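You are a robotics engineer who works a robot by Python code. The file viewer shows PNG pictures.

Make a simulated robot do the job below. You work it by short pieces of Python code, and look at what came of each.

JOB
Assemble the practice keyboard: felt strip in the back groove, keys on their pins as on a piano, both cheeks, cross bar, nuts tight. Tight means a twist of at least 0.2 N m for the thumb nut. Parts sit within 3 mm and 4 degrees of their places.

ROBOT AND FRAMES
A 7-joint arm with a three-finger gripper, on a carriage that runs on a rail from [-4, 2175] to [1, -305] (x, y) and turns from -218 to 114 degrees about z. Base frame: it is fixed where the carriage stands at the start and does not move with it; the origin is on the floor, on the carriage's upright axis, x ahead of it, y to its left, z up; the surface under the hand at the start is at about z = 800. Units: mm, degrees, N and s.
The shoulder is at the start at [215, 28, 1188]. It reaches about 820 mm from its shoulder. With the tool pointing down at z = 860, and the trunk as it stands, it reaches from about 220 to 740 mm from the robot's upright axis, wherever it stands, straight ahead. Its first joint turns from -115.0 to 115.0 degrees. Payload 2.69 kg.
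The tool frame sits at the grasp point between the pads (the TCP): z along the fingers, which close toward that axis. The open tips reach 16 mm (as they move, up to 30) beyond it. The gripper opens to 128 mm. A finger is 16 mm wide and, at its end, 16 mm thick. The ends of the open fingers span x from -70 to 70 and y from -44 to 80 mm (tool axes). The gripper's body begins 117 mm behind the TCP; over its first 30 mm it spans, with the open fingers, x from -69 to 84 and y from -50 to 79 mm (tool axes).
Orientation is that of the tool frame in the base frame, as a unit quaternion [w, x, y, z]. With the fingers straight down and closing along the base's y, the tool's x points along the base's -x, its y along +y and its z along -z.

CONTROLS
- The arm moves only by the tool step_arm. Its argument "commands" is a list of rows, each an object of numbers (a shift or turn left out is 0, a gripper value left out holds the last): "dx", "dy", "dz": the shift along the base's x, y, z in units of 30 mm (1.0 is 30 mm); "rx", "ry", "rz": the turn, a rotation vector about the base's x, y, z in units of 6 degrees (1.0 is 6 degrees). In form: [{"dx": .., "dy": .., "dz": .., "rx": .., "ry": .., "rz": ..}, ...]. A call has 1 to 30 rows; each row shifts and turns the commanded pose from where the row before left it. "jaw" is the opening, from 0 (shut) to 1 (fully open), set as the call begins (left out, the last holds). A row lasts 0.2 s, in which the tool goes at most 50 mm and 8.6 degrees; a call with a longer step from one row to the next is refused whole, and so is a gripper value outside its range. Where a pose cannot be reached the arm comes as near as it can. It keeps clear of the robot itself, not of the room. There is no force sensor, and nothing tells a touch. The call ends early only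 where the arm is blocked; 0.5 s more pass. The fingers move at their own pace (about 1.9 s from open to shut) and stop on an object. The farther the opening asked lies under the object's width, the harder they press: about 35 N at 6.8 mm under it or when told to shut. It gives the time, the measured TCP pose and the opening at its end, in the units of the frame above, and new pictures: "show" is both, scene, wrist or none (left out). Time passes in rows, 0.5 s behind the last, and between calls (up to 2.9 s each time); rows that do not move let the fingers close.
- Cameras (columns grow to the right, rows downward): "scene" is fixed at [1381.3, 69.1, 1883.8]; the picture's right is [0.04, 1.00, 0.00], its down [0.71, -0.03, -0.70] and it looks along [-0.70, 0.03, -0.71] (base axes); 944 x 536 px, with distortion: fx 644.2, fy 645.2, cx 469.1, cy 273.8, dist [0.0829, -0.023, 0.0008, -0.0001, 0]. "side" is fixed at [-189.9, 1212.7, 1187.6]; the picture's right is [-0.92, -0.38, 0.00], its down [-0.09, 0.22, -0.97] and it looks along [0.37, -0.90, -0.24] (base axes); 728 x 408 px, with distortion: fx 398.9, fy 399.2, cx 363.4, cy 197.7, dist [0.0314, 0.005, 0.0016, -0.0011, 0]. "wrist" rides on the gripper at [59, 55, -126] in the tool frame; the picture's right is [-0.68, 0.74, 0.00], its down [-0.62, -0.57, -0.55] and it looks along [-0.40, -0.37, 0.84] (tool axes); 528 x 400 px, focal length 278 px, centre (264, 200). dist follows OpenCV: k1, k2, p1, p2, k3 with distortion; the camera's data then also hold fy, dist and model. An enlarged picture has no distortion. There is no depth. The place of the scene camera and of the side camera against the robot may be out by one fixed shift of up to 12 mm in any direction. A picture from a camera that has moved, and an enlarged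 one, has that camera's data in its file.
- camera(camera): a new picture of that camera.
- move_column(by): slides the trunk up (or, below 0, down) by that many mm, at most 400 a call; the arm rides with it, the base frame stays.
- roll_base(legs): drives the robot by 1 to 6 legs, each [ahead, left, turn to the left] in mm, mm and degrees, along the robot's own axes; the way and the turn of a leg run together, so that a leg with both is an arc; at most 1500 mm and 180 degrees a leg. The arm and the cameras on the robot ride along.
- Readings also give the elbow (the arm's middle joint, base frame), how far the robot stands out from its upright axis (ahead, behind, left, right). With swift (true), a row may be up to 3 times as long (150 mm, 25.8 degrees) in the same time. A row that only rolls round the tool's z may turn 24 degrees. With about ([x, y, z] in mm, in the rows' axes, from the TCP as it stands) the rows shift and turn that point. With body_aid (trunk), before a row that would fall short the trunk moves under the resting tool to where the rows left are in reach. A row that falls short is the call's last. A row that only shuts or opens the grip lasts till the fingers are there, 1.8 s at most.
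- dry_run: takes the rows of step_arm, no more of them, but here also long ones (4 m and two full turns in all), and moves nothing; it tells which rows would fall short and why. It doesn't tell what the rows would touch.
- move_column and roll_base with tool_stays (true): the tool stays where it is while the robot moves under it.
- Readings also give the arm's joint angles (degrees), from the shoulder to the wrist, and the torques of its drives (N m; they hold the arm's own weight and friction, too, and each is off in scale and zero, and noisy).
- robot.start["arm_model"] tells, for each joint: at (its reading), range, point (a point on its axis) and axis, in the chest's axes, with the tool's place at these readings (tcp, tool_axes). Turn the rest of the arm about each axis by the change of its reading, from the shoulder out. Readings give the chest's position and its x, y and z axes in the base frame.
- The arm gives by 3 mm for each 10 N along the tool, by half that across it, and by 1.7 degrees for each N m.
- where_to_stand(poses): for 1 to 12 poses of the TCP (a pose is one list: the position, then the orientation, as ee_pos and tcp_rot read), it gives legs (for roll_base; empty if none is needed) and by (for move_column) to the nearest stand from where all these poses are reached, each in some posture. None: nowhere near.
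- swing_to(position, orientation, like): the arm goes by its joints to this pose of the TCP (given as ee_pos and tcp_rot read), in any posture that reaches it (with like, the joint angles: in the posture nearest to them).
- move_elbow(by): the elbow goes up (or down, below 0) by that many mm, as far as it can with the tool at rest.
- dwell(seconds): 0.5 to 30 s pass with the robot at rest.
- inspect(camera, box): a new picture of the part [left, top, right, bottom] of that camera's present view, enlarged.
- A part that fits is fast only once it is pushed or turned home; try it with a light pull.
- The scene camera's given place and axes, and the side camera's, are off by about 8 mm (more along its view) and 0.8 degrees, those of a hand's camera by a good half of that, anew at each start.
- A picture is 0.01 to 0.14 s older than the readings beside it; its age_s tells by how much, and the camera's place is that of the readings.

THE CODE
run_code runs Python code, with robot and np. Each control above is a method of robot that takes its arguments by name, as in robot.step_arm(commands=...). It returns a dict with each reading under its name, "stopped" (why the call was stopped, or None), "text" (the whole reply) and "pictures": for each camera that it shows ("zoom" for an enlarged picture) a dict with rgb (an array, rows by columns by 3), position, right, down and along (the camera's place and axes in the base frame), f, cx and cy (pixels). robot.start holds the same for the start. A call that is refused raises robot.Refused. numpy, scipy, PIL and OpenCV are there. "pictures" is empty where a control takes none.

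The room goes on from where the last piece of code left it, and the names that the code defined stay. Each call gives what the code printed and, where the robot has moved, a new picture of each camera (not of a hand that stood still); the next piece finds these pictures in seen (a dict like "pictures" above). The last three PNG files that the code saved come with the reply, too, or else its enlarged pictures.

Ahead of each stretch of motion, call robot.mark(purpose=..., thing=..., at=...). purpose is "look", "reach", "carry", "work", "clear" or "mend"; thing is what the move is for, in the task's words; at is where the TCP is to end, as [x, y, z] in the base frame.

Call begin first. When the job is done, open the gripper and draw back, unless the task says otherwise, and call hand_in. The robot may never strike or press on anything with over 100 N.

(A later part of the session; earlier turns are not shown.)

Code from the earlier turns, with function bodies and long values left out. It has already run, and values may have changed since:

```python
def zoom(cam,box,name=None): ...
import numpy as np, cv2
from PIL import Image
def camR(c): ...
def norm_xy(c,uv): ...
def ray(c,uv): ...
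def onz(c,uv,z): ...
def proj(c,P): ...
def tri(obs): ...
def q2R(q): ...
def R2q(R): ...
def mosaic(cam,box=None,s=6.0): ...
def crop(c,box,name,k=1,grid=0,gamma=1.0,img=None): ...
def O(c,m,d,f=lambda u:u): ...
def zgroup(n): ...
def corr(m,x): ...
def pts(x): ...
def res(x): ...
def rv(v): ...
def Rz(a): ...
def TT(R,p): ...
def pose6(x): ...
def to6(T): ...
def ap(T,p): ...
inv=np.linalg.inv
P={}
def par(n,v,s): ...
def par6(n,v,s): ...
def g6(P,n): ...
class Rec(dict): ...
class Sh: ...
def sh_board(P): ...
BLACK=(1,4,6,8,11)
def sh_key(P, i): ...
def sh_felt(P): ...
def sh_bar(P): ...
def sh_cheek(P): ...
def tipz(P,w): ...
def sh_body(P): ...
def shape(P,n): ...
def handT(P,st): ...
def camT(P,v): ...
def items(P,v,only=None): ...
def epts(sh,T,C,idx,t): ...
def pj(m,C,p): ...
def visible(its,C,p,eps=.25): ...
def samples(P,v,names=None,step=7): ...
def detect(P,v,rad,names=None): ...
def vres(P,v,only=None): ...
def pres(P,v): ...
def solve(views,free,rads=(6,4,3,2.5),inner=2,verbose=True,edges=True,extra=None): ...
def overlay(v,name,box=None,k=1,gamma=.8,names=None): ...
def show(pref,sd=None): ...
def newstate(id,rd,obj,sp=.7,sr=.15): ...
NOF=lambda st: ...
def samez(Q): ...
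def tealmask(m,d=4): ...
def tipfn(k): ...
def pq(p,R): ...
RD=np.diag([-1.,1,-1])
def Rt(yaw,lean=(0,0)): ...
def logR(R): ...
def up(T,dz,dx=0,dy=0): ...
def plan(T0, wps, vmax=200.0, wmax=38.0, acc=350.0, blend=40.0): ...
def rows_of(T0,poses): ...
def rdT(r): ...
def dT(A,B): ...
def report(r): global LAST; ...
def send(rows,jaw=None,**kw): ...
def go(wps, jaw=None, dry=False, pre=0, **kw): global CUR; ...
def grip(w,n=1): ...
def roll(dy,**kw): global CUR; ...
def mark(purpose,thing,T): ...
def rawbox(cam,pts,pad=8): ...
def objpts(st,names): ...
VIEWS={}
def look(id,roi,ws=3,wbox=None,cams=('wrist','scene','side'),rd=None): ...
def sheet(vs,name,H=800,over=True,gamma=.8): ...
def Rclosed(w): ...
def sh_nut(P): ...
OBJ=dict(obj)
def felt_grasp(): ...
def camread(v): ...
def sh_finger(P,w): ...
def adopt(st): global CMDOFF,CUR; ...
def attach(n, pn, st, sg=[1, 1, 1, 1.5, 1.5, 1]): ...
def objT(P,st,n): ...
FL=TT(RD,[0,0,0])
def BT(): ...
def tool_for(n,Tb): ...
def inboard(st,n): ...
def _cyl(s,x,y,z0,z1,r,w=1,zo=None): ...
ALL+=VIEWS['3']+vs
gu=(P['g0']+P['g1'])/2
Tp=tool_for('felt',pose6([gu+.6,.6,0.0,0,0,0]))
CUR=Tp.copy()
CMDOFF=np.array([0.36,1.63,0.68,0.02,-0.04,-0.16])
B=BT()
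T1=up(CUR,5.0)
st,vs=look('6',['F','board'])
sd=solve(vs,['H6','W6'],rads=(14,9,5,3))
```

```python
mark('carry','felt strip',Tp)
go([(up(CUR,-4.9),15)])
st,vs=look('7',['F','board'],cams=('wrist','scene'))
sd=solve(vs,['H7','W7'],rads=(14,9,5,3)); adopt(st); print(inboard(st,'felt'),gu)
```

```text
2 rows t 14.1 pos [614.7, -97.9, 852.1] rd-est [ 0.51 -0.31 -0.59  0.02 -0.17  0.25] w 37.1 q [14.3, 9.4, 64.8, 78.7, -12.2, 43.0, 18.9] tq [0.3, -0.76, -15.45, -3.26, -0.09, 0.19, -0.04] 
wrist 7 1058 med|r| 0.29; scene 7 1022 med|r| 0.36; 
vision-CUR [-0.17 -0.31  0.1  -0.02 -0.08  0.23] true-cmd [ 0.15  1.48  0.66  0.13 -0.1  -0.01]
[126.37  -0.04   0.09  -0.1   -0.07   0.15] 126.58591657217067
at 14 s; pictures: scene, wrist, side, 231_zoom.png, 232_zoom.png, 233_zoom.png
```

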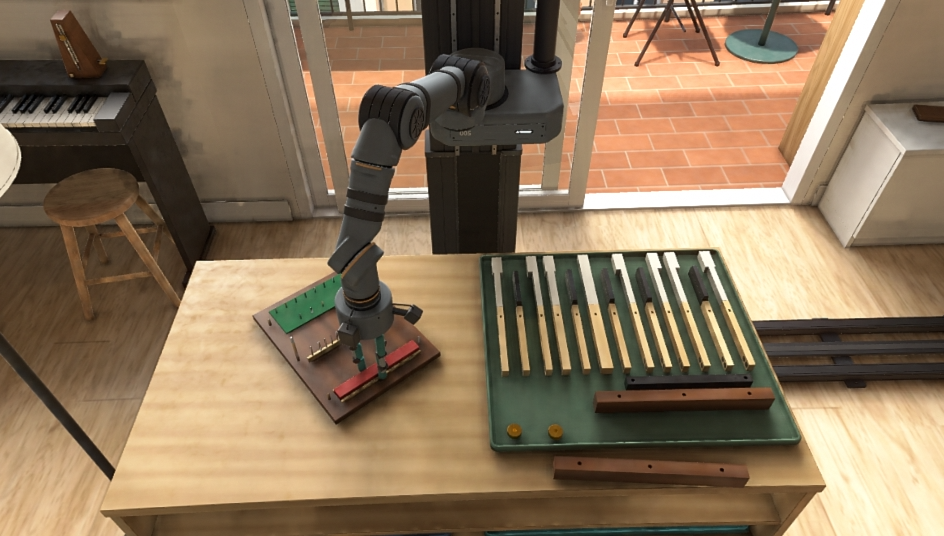

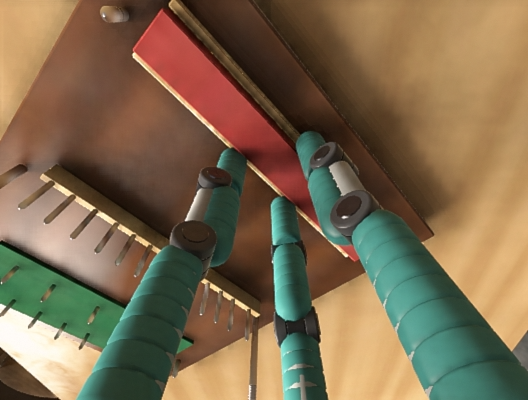

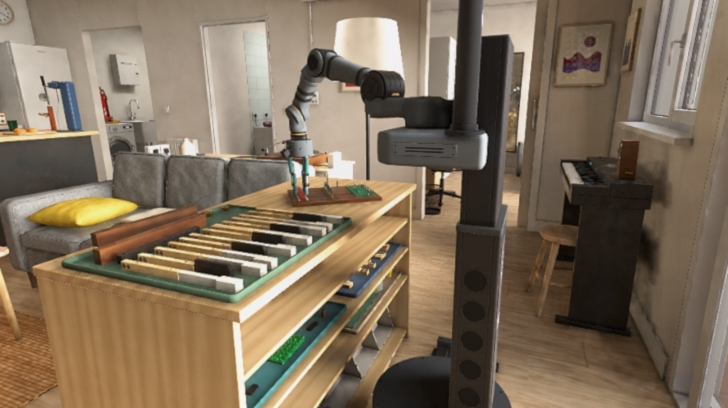

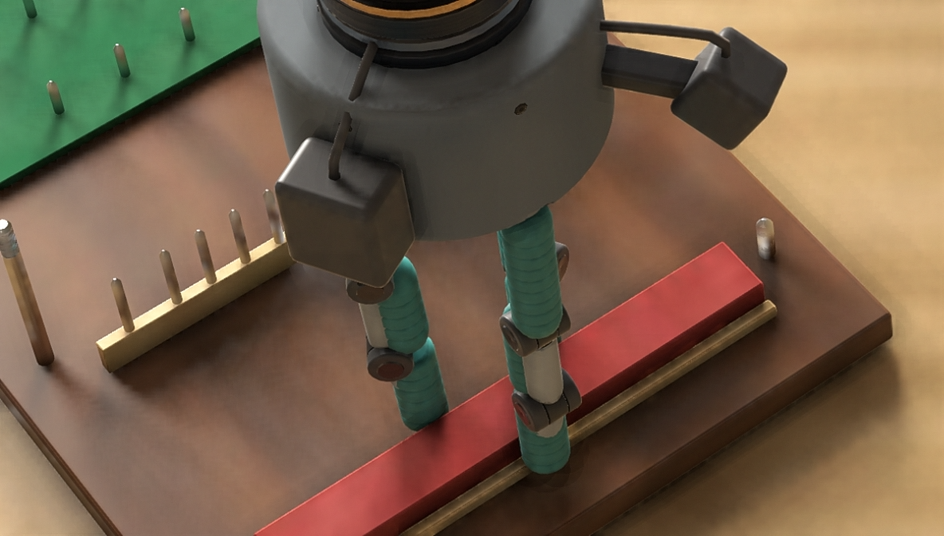

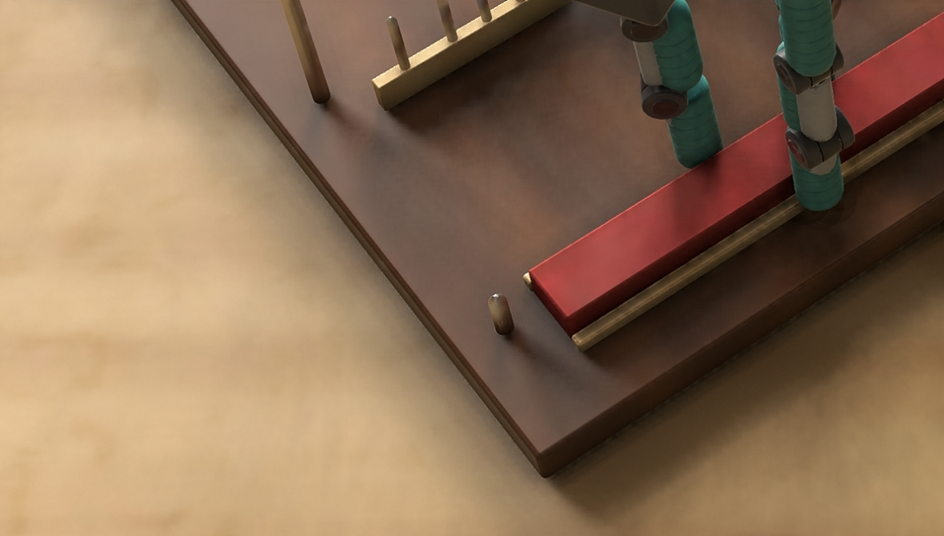

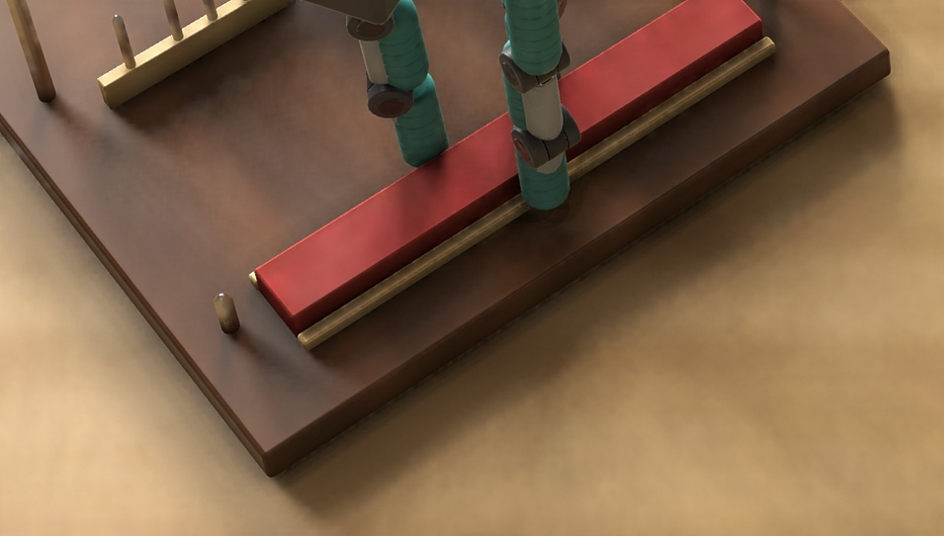

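```python
lib8='''
def adopt(st):
    global CUR,CMDOFF
    d=dT(handT(P,st),CUR); CMDOFF=CMDOFF+d; CUR=handT(P,st); print('vision-CUR',d,'true-cmd',CMDOFF)
def detach(n,pn,x,sg=[1,1,1,1,1,.5]):
    par6(pn,x,sg); OBJ[n]=('board',pn)
def kwid(i): return P['bw'] if i in BLACK else (P['hw'] if i==5 else P['kw%d'%i])
def wclosed(w): return 2*(Rclosed(w)-8)
def key_grasp(i,ov=8.,gu=75.,dy=0.):
    K=pose6(g6(P,OBJ['k%d'%i][1])); w=kwid(i); R=Rclosed(w); off=R-8-w/2
    return K@TT(RD,[gu,-off+dy,P['kH']-ov+tipz(P,2*(R-8))])
def surf(sh,step=4.):
    out=[]
    for e in np.array(sh.E):
        n=max(2,int(np.linalg.norm(e[3:6]-e[:3])/step)); out.append(e[:3]+(e[3:6]-e[:3])*np.linspace(0,1,n)[:,None])
    return np.vstack(out)
def clear(ps,held=None,w=40,thr=6,sub=4):
    st=dict(id='c',T=CUR,w=w,obj=OBJ); par6('Hc',[0]*6,[1]*6); par('Wc',0,1)
    a=np.linspace(0,2*np.pi,12,endpoint=False); R=w/2+8; z=tipz(P,w)
    f=np.vstack([np.c_[8*np.cos(a),R+8*np.sin(a),0*a+zz] for zz in (z,z-8,z-16,z-30)]); pts={'F':np.vstack([f@Rz(120*k).T for k in range(3)])}
    if held: pts[held]=ap(FL@pose6(g6(P,OBJ[held][1])),surf(shape(P,held),2.))
    Ts=[CUR]+list(ps); D=[]
    for A,B_ in zip(Ts[:-1],Ts[1:]):
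        for t in np.arange(1,sub+1)/sub: D.append(TT(rv(t*logR(B_[:3,:3]@A[:3,:3].T))@A[:3,:3],A[:3,3]+t*(B_[:3,3]-A[:3,3])))
    out={}
    for nm,q in pts.items():
        Wp=np.array([ap(T,q) for T in D])
        for n in OBJ:
            if n==held: continue
            L=ap(inv(objT(P,st,n)),Wp); d=np.full(len(D),1e9)
            for Bx in np.array(shape(P,n).B):
                e=np.maximum(Bx[:3]-L,L-Bx[3:]); d=np.minimum(d,(np.linalg.norm(np.maximum(e,0),axis=2)+np.minimum(e.max(2),0)).min(1))
            if d.min()<thr: out[nm+'-'+n]='%.1f@%d%%'%(d.min(),100*(d.argmin()+1)/len(D))
    return out
def fitv(vs,free,rads=(14,9,5,3),**k):
    id=vs[0]['st']['id']; return solve(vs,['H'+id,'W'+id]+list(free),rads=rads,**k)
def tiny():
    Image.fromarray(np.zeros((8,8,3),np.uint8)).save('a.png')
'''
open('lib8.py','w').write(lib8); exec(lib8)
detach('felt','felt_b',inboard(st,'felt'))
G=key_grasp(5); print(G[:3,3],wclosed(kwid(5)))
mark('clear','felt strip',up(CUR,30))
grip(wclosed(kwid(5))+7.5)
wps=[(up(CUR,52),120,30),(up(G,50),200,30),(up(G,14),80)]
print(clear(plan(CUR,wps),w=43))
mark('reach','top C key',G)
go(wps)
st,vs=look('8',['F'],cams=('wrist','scene'))
sd=fitv(vs,[]); adopt(st); print(dT(key_grasp(5),CUR))
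SBv=dict(cam='scene',m=mosaic('scene',[240,250,450,430]),st=st); VIEWS['8'].append(SBv)
par6('board_t',g6(P,'board'),[2,2,.05,.01,.01,1]); st['obj']['board']=('world','board_t'); SBv['use']=['board','felt']
sd=solve([SBv],['board_t','felt_b']); show(['board','board_t','felt_b'],sd)
overlay(vs[0],'a.png',k=.8)
```

```text
[570.05 354.4  850.43] 35.18344847517894
t 14.6 pos [614.7, -98.0, 852.1] rd-est [ 0.68 -0.1  -0.69  0.09  0.01  0.02] w 42.6 q [14.3, 9.4, 64.8, 78.6, -12.2, 43.1, 18.9] tq [-0.72, -0.33, -15.48, -3.93, -0.13, 0.08, -0.07] 
{'F-board': '2.9@1%', 'F-felt': '1.1@4%'}
18 rows t 18.6 pos [569.9, 352.5, 864.0] rd-est [-0.15 -1.9  -0.43  0.11  0.11 -0.2 ] w 42.6 q [-18.1, -8.8, 58.0, 93.3, -8.1, 33.3, 18.1] tq [-0.36, -0.52, -14.68, -2.9, 0.01, -0.08, 0.01] 
wrist 8 1309 med|r| 0.31; scene 8 1110 med|r| 0.12; 
vision-CUR [ 0.71 -1.35 -0.87  0.04  0.08 -0.17] true-cmd [ 0.86  0.13 -0.21  0.17 -0.02 -0.19]
[ -0.71   1.35 -13.13  -0.04  -0.08   0.17]
scene 8 1464 med|r| 0.23; 
board [ 518.19 -170.88  816.98    0.      0.     37.78] 
board_t [ 518.18 -170.89  816.98    0.      0.     37.78] [0.09 0.03 0.05 0.01 0.01 0.01]
felt_b [126.55   0.05   0.05  -0.42  -0.02   0.16] [0.55 0.28 0.78 0.24 0.66 0.19]
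at 19 s; pictures: scene, wrist, side, a.png
```

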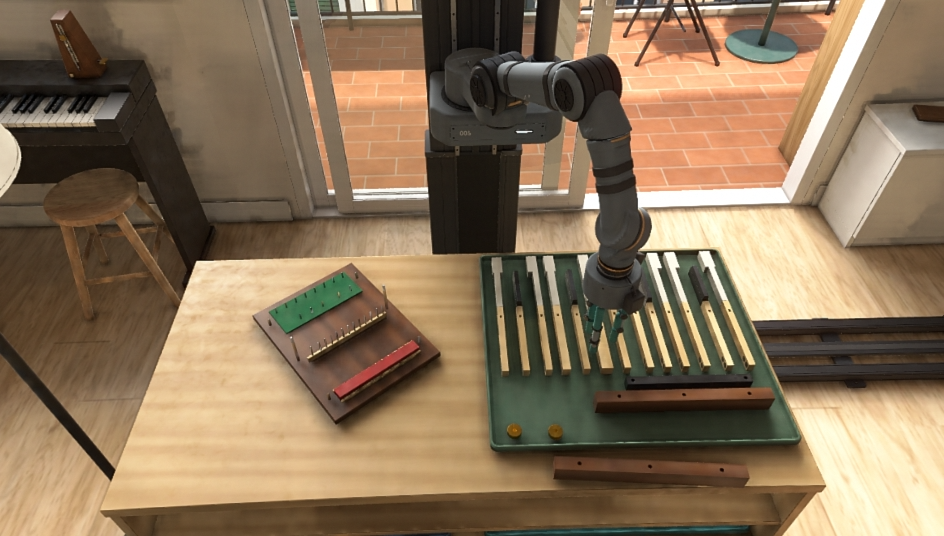

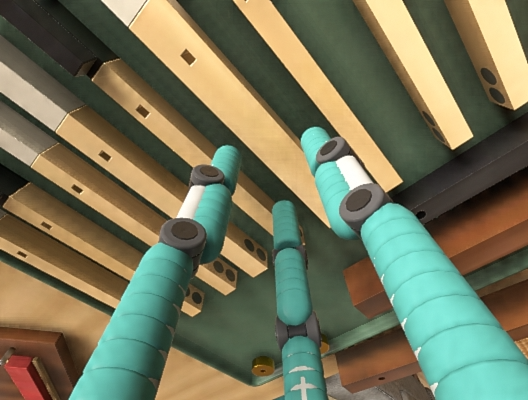

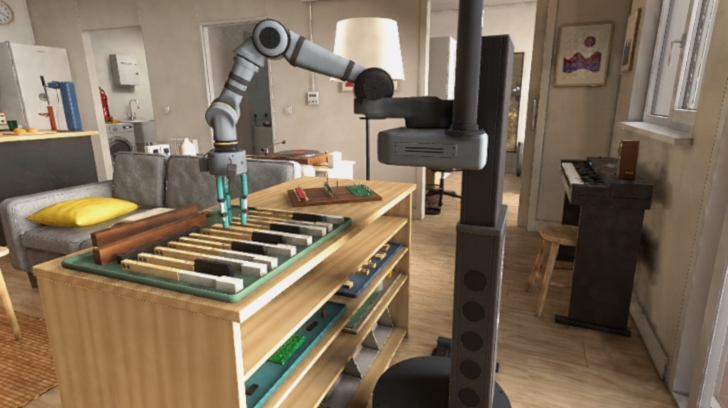

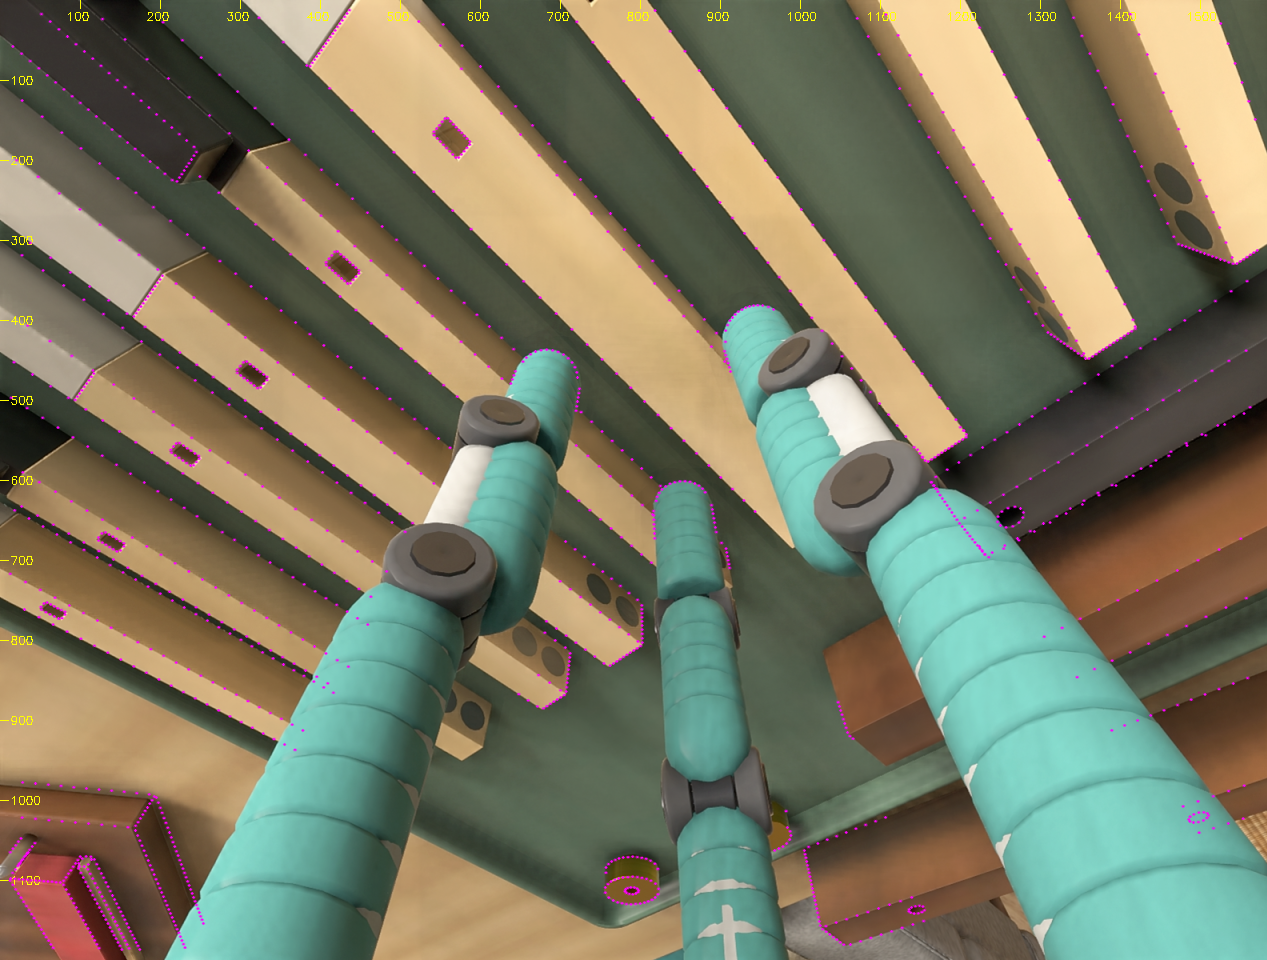

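```python
lib9='''
def items(P,v,only=None):
    st=v['st']; out={}
    for n in st['obj']:
        if only is None or n in only: out[n]=(shape(P,n),objT(P,st,n))
    if only is None or any(o[0]=='F' for o in only):
        H=handT(P,st)
        for k in range(3):
            f=sh_finger(P,st['w']+P['W'+st['id']]+(P['W%s_%d'%(st['id'],k)] if 'W%s_%d'%(st['id'],k) in P else 0))
            if v['cam']=='wrist': f.B=f.B[:-8]
            out['F%d'%k]=(f,H@TT(Rz(120*k),[0,0,0]))
        if only is None and v['cam']!='wrist': out['body']=(sh_body(P),H)
    return out
def sh_body(P):
    s=Sh(); s.occ(-50,50,-50,50,-330,-116); s.occ(-82,-50,-18,18,-165,-118); s.occ(45,80,40,75,-155,-118); return s
'''
open('lib9.py','w').write(lib9); exec(lib9)
src=open('lib3.py').read()
i0=src.index('def samples'); i1=src.index('def detect')
code=src[i0:i1].replace("if 'mask' in v and ok.any():","if v['cam']=='wrist' and 'mask' not in v: v['mask']=tealmask(m,5)\n        if 'mask' in v and n[0]!='F' and ok.any():")
open('lib10.py','w').write(code); exec(code)
G=key_grasp(5)
go([(up(G,9),40,3),(G,40)])
grip(0)
st,vs=look('9',['F','k5'])
par6('k5_1',g6(P,'k5_0'),[2,2,1,2,1,2]); st['obj']['k5']=('world','k5_1')
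for k in range(3): par('W9_%d'%k,0,1.5)
sd=fitv(vs,['k5_1','W9_0','W9_1','W9_2']); show(['k5_0','k5_1','W9','W9_0','W9_1','W9_2'],sd); print(); adopt(st)
attach('k5','k5_h',st); show(['k5_h'])
overlay(vs[0],'a.png',k=.8)
```

```text
3 rows t 19.6 pos [568.2, 354.6, 850.0] rd-est [-1.85  0.2  -0.43  0.11  0.23  0.38] w 42.6 q [-18.2, -8.9, 60.1, 92.7, -7.6, 31.6, 18.2] tq [-0.89, -0.44, -15.09, -2.97, -0.05, -0.12, -0.03] 
t 20.3 pos [568.1, 354.8, 850.1] rd-est [-1.95  0.4  -0.33  0.11  0.23  0.38] w 34.5 q [-18.3, -8.9, 60.0, 92.7, -7.5, 31.5, 18.3] tq [-0.65, -0.18, -15.03, -3.01, -0.07, -0.03, -0.1] 
wrist 9 1225 med|r| 0.31; scene 9 1606 med|r| 0.17; side 9 1494 med|r| 0.22; 
k5_0 [495.04 360.69 808.9   -0.    -0.     0.08] 
k5_1 [494.85 360.59 808.97   0.     0.     0.31] [0.05 0.1  0.07 0.29 0.03 0.03]
W9 -0.00 (0.43); W9_0 0.14 (0.45); W9_1 -0.14 (0.50); W9_2 -0.03 (0.45); 
vision-CUR [-0.67  0.12 -0.21  0.1   0.04  0.3 ] true-cmd [ 0.2   0.25 -0.42  0.27  0.02  0.12]
k5_h [-74.46   6.5  -41.31  -0.09  -0.03  -0.08]
at 20 s; pictures: scene, wrist, side, a.png
```

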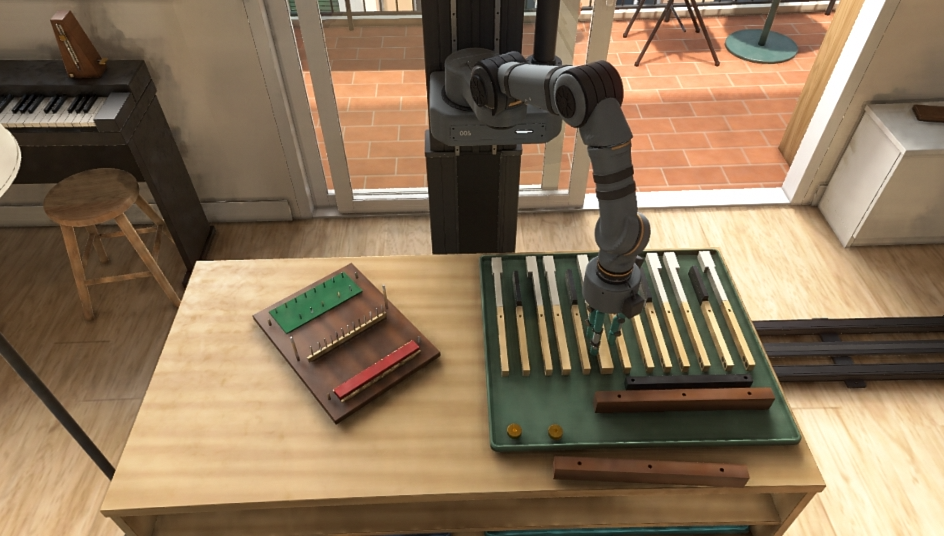

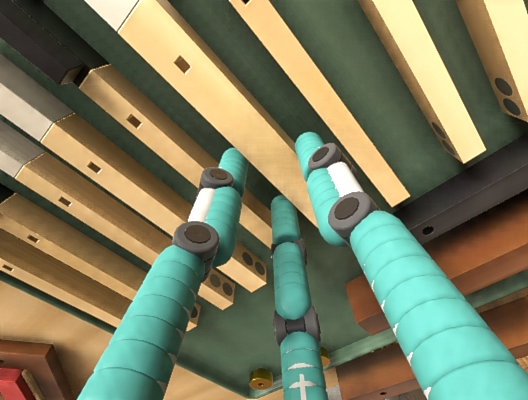

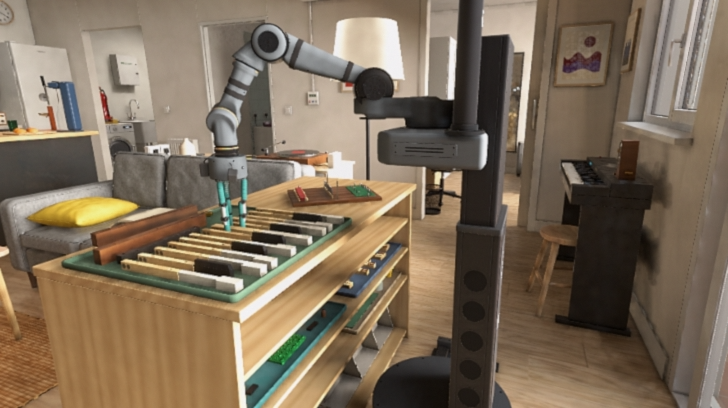

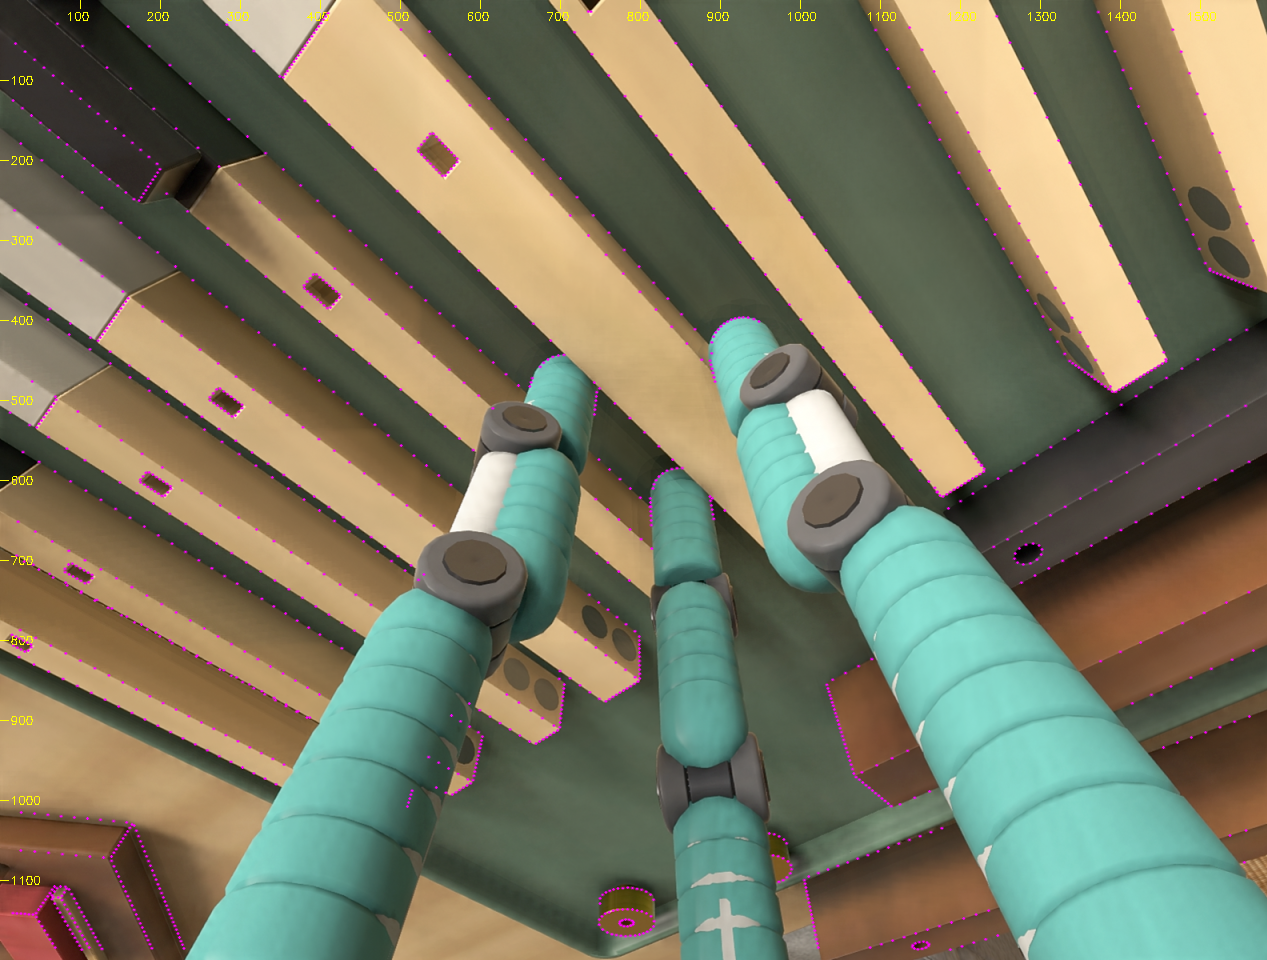

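```python
SLOT={5:12,9:11,1:10,0:9,4:8,12:7,11:6,7:5,10:4,8:3,3:2,6:1,2:0}
def kpose(i,z,tilt,dv=0.,du=0.,yaw=0.): return pose6([P['pu']+du,P['pv%d'%SLOT[i]]+dv,z,0,-tilt,yaw])
def key_state(st,i):
    n='k%d'%i; T=inv(objT(P,st,'board'))@objT(P,st,n); x=to6(T); pv=P['pv%d'%SLOT[i]]
    fu=(P['ku'] if i in BLACK else P['wu'])-P['pu']; f=ap(T,[fu,0,0]); t=ap(T,[P['kT'],0,0])
    print('%s hole du %.2f dv %.2f z %.2f | front dv %.2f z %.2f | tail dv %.2f z %.2f | roll %.2f tilt %.2f yaw %.2f'%(n,x[0]-P['pu'],x[1]-pv,x[2],f[1]-pv,f[2],t[1]-pv,t[2],x[3],-x[4],x[5]))
    return np.array([x[0]-P['pu'],x[1]-pv,x[2],f[1]-pv,f[2],t[1]-pv,t[2],x[3]])
i=5; n='k5'
Th=tool_for(n,kpose(i,43,4)); 
wps=[(up(CUR,105),150,45),(up(Th,52),200,35),(Th,80)]
print(clear(plan(CUR,wps),held=n,w=35,thr=15))
go(wps,dry=True)
mark('carry','top C key',tool_for(n,kpose(i,13.3,1)))
go(wps)
st,vs=look('10',['F','board',n])
sd=fitv(vs,['k5_h']); show(['k5_h'],sd); adopt(st); key_state(st,i)
overlay(vs[0],'a.png',k=.8); overlay(vs[1],'b.png',k=.8); overlay(vs[2],'c.png',k=1.5)
```

```text
{'F-k4': '6.7@4%', 'F-k6': '6.5@1%', 'k5-board': '7.0@100%'}
23 rows; every row is in reach
23 rows t 25.7 pos [642.4, -184.4, 906.3] rd-est [ 0.02  2.38 -0.03 -0.2   0.23  0.09] w 34.5 q [30.1, -1.3, 67.4, 56.1, -13.2, 64.6, -86.7] tq [-0.31, -0.45, -17.81, -4.69, 0.12, -0.06, -0.03] 
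wrist 10 504 med|r| 0.69; scene 10 1217 med|r| 0.35; side 10 999 med|r| 0.45; 
k5_h [-74.4    6.53 -41.53   0.41  -0.1   -0.09] [0.07 0.13 0.2  0.37 0.11 0.05]
vision-CUR [ 0.03  2.51  1.67 -0.38 -0.07  0.08] true-cmd [ 0.23  2.76  1.25 -0.12 -0.05  0.19]
k5 hole du 1.49 dv 1.62 z 44.65 | front dv 1.37 z 34.16 | tail dv 1.83 z 54.10 | roll 0.16 tilt 3.88 yaw 0.09
at 26 s; pictures: scene, wrist, side, a.png, b.png, c.png
```

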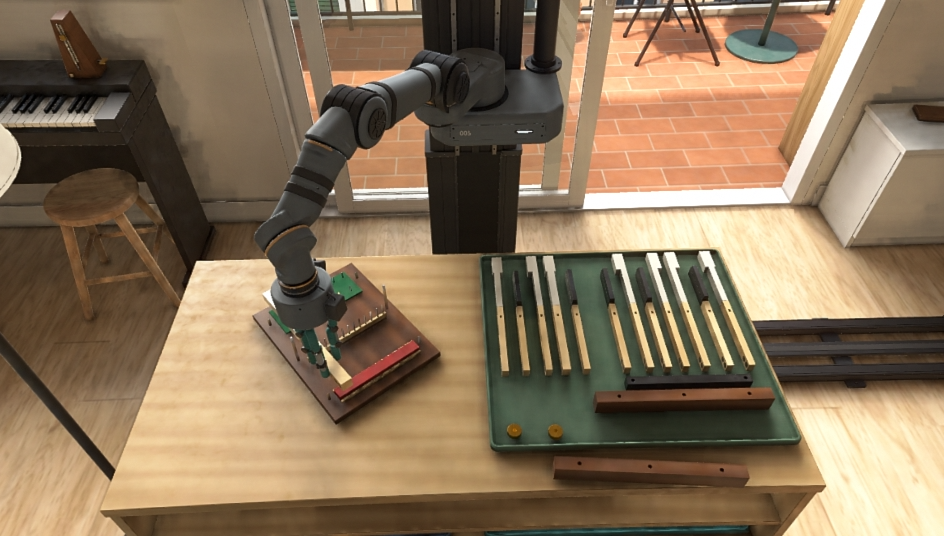

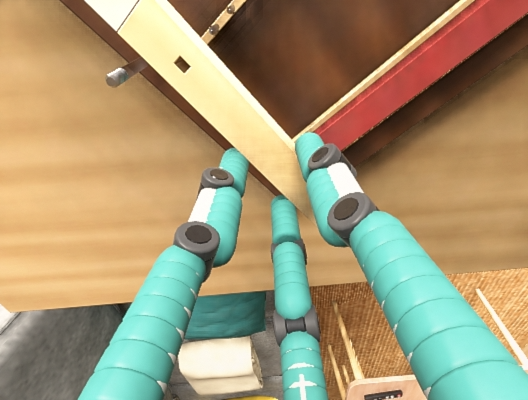

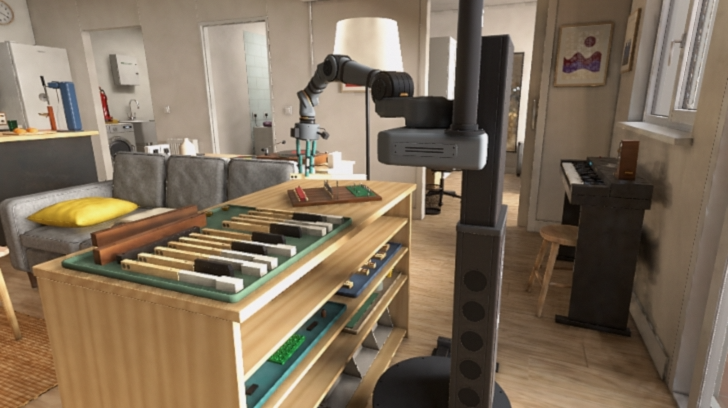

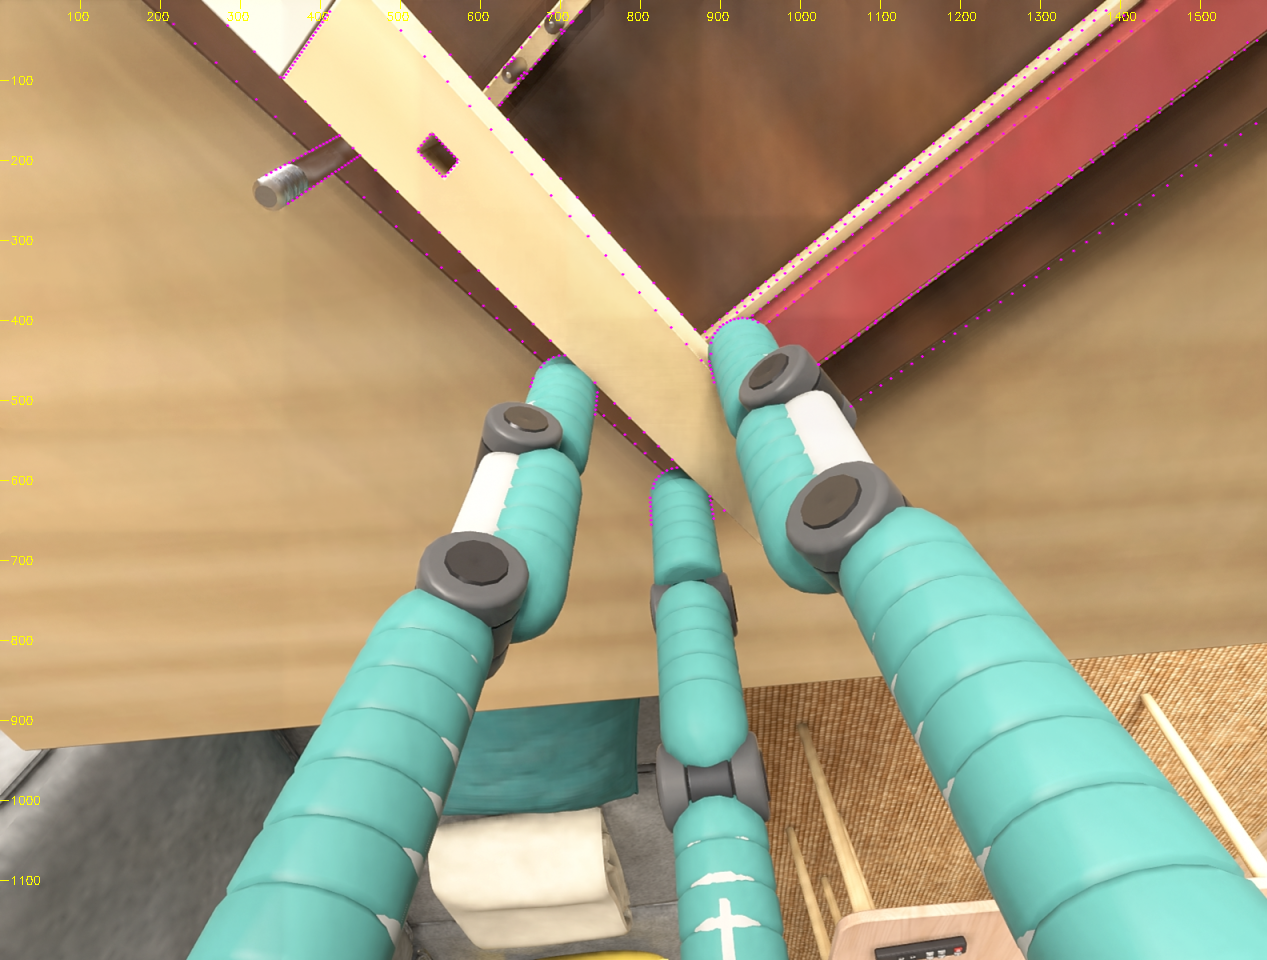

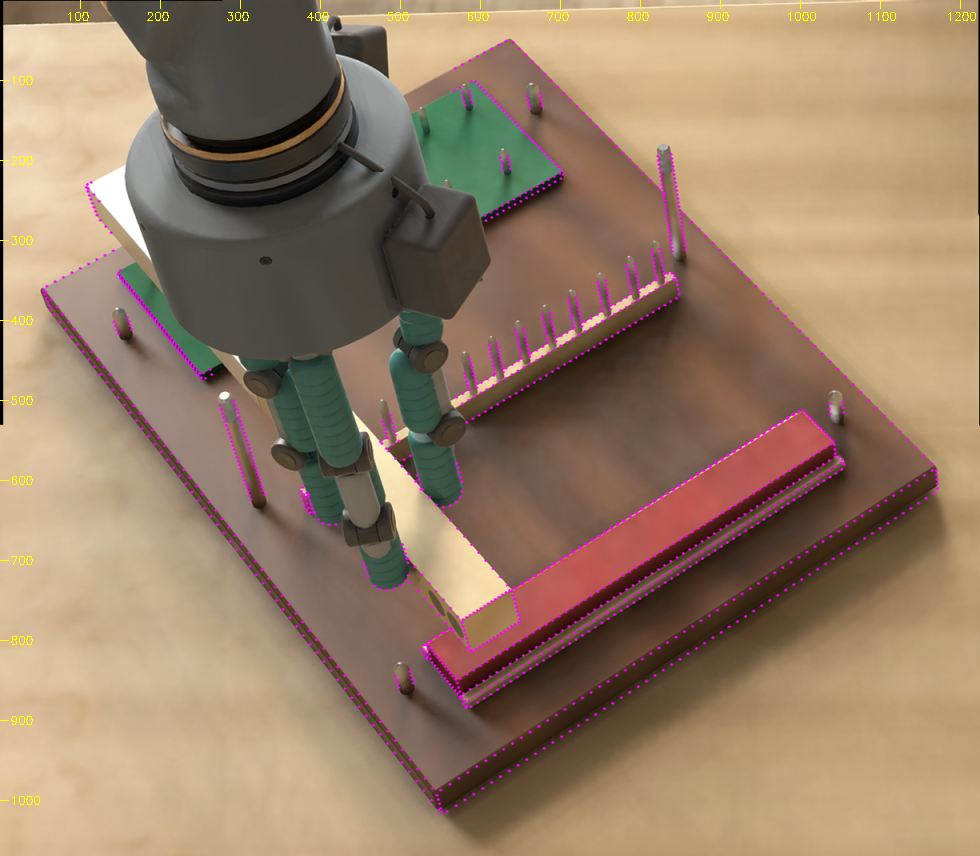

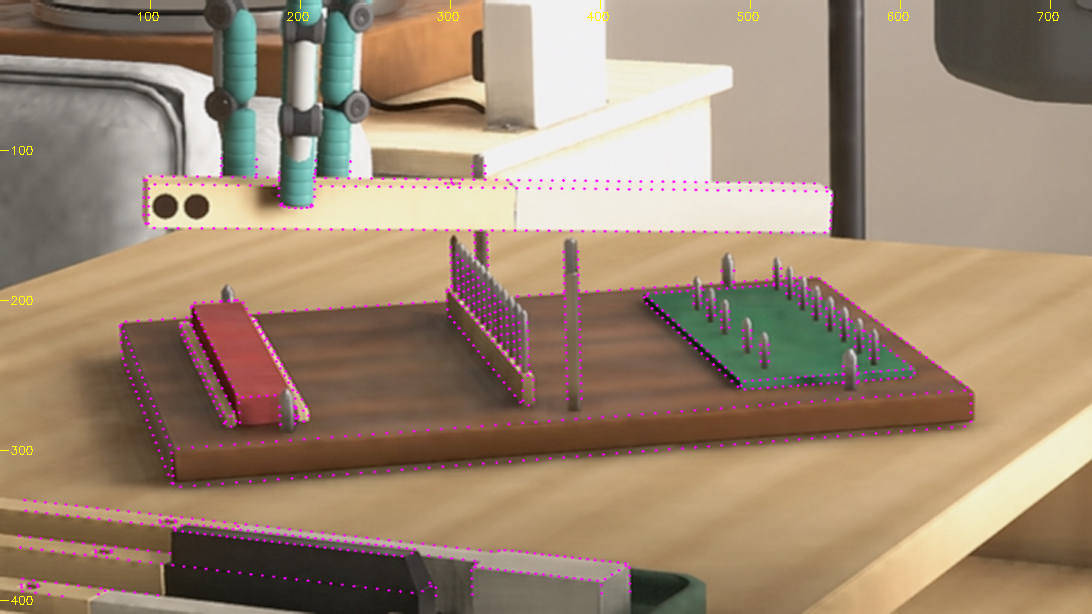

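```python
go([(tool_for(n,kpose(i,41,4)),25)])
st,vs=look('11',['F','board',n],wbox=[0,0,528,267])
sd=fitv(vs,['k5_h']); show(['k5_h'],sd); adopt(st); key_state(st,i); tiny()
```

```text
2 rows t 26.6 pos [642.1, -189.0, 901.9] rd-est [-0.04 -2.48 -2.62  0.32 -0.09  0.11] w 34.5 q [30.5, -1.2, 68.0, 56.2, -12.5, 63.4, -87.0] tq [-0.36, -0.3, -17.88, -4.81, 0.02, -0.04, -0.12] 
wrist 11 499 med|r| 0.76; scene 11 1209 med|r| 0.34; side 11 1007 med|r| 0.35; 
k5_h [-74.44   6.49 -41.57   0.32  -0.07  -0.08] [0.07 0.12 0.19 0.35 0.11 0.05]
vision-CUR [-0.56 -1.09 -2.23  0.02 -0.29  0.04] true-cmd [-0.33  1.67 -0.98 -0.09 -0.34  0.23]
k5 hole du -0.95 dv -0.73 z 38.40 | front dv -0.89 z 27.02 | tail dv -0.59 z 48.67 | roll -0.25 tilt 4.21 yaw 0.05
at 27 s; pictures: scene, wrist, side, a.png
```

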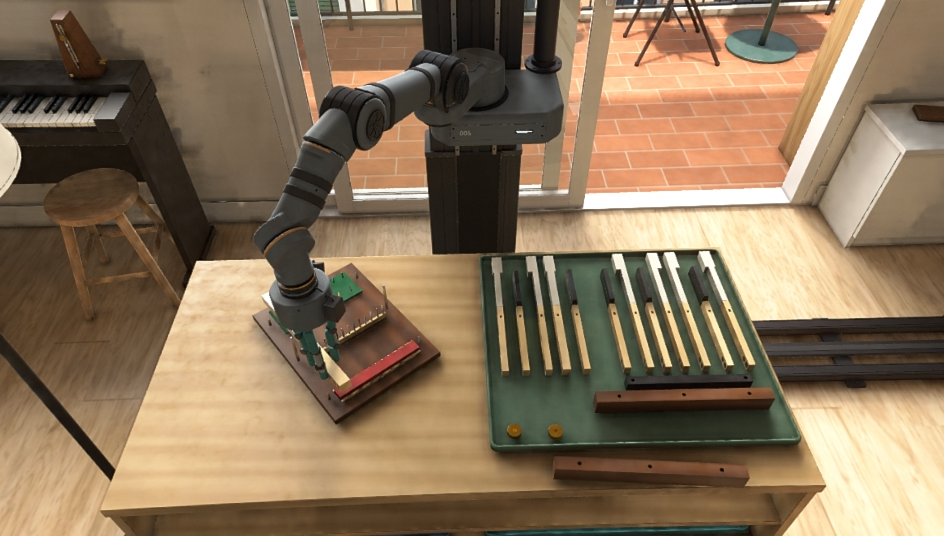

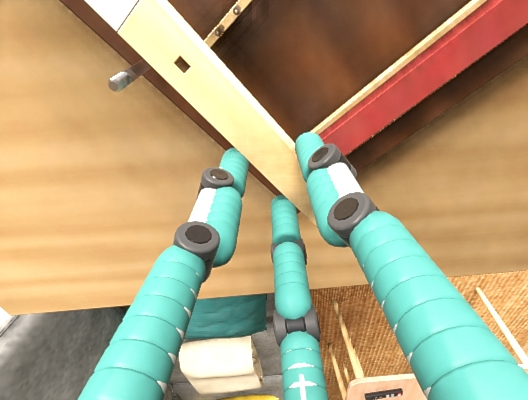

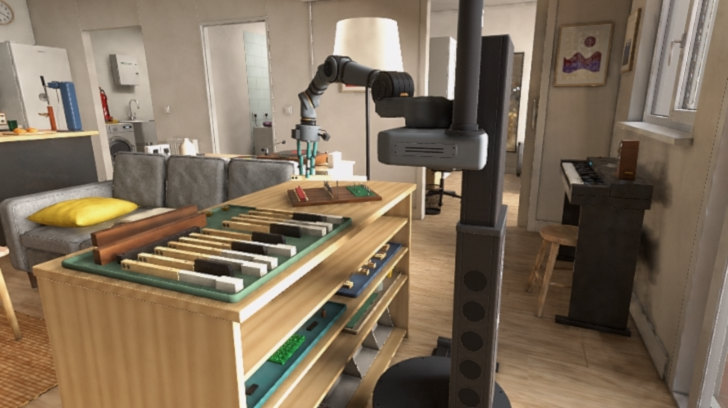

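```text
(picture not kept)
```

```python
go([(tool_for(n,kpose(i,32,3.4,dv=-.2,du=-.3)),20,3),(tool_for(n,kpose(i,13.5,1,dv=-.2,du=-.3)),20)])
st,vs=look('12',['F','board',n],wbox=[0,0,528,267])
sd=fitv(vs,['k5_h']); show(['k5_h'],sd); adopt(st); key_state(st,i)
overlay(vs[0],'a.png',k=.8); overlay(vs[2],'c.png',k=1.5)
```

```text
8 rows t 28.6 pos [643.1, -186.5, 873.2] rd-est [-0.82 -1.04 -0.09  0.27 -0.08 -0.41] w 34.5 q [29.0, -1.2, 73.9, 49.6, -16.7, 65.5, -83.9] tq [-0.51, -0.36, -17.97, -5.13, -0.03, -0.23, -0.05] 
wrist 12 482 med|r| 0.79; scene 12 1065 med|r| 0.37; side 12 1014 med|r| 0.35; 
k5_h [-74.45   6.46 -41.36   0.15  -0.    -0.1 ] [0.06 0.12 0.2  0.35 0.1  0.05]
vision-CUR [-0.36 -0.81  1.25  0.07 -0.23 -0.27] true-cmd [-0.69  0.86  0.27 -0.02 -0.57 -0.04]
k5 hole du -0.90 dv -0.36 z 14.66 | front dv 0.41 z 11.52 | tail dv -1.06 z 17.49 | roll -0.25 tilt 1.16 yaw -0.29
at 29 s; pictures: scene, wrist, side, a.png, c.png
```

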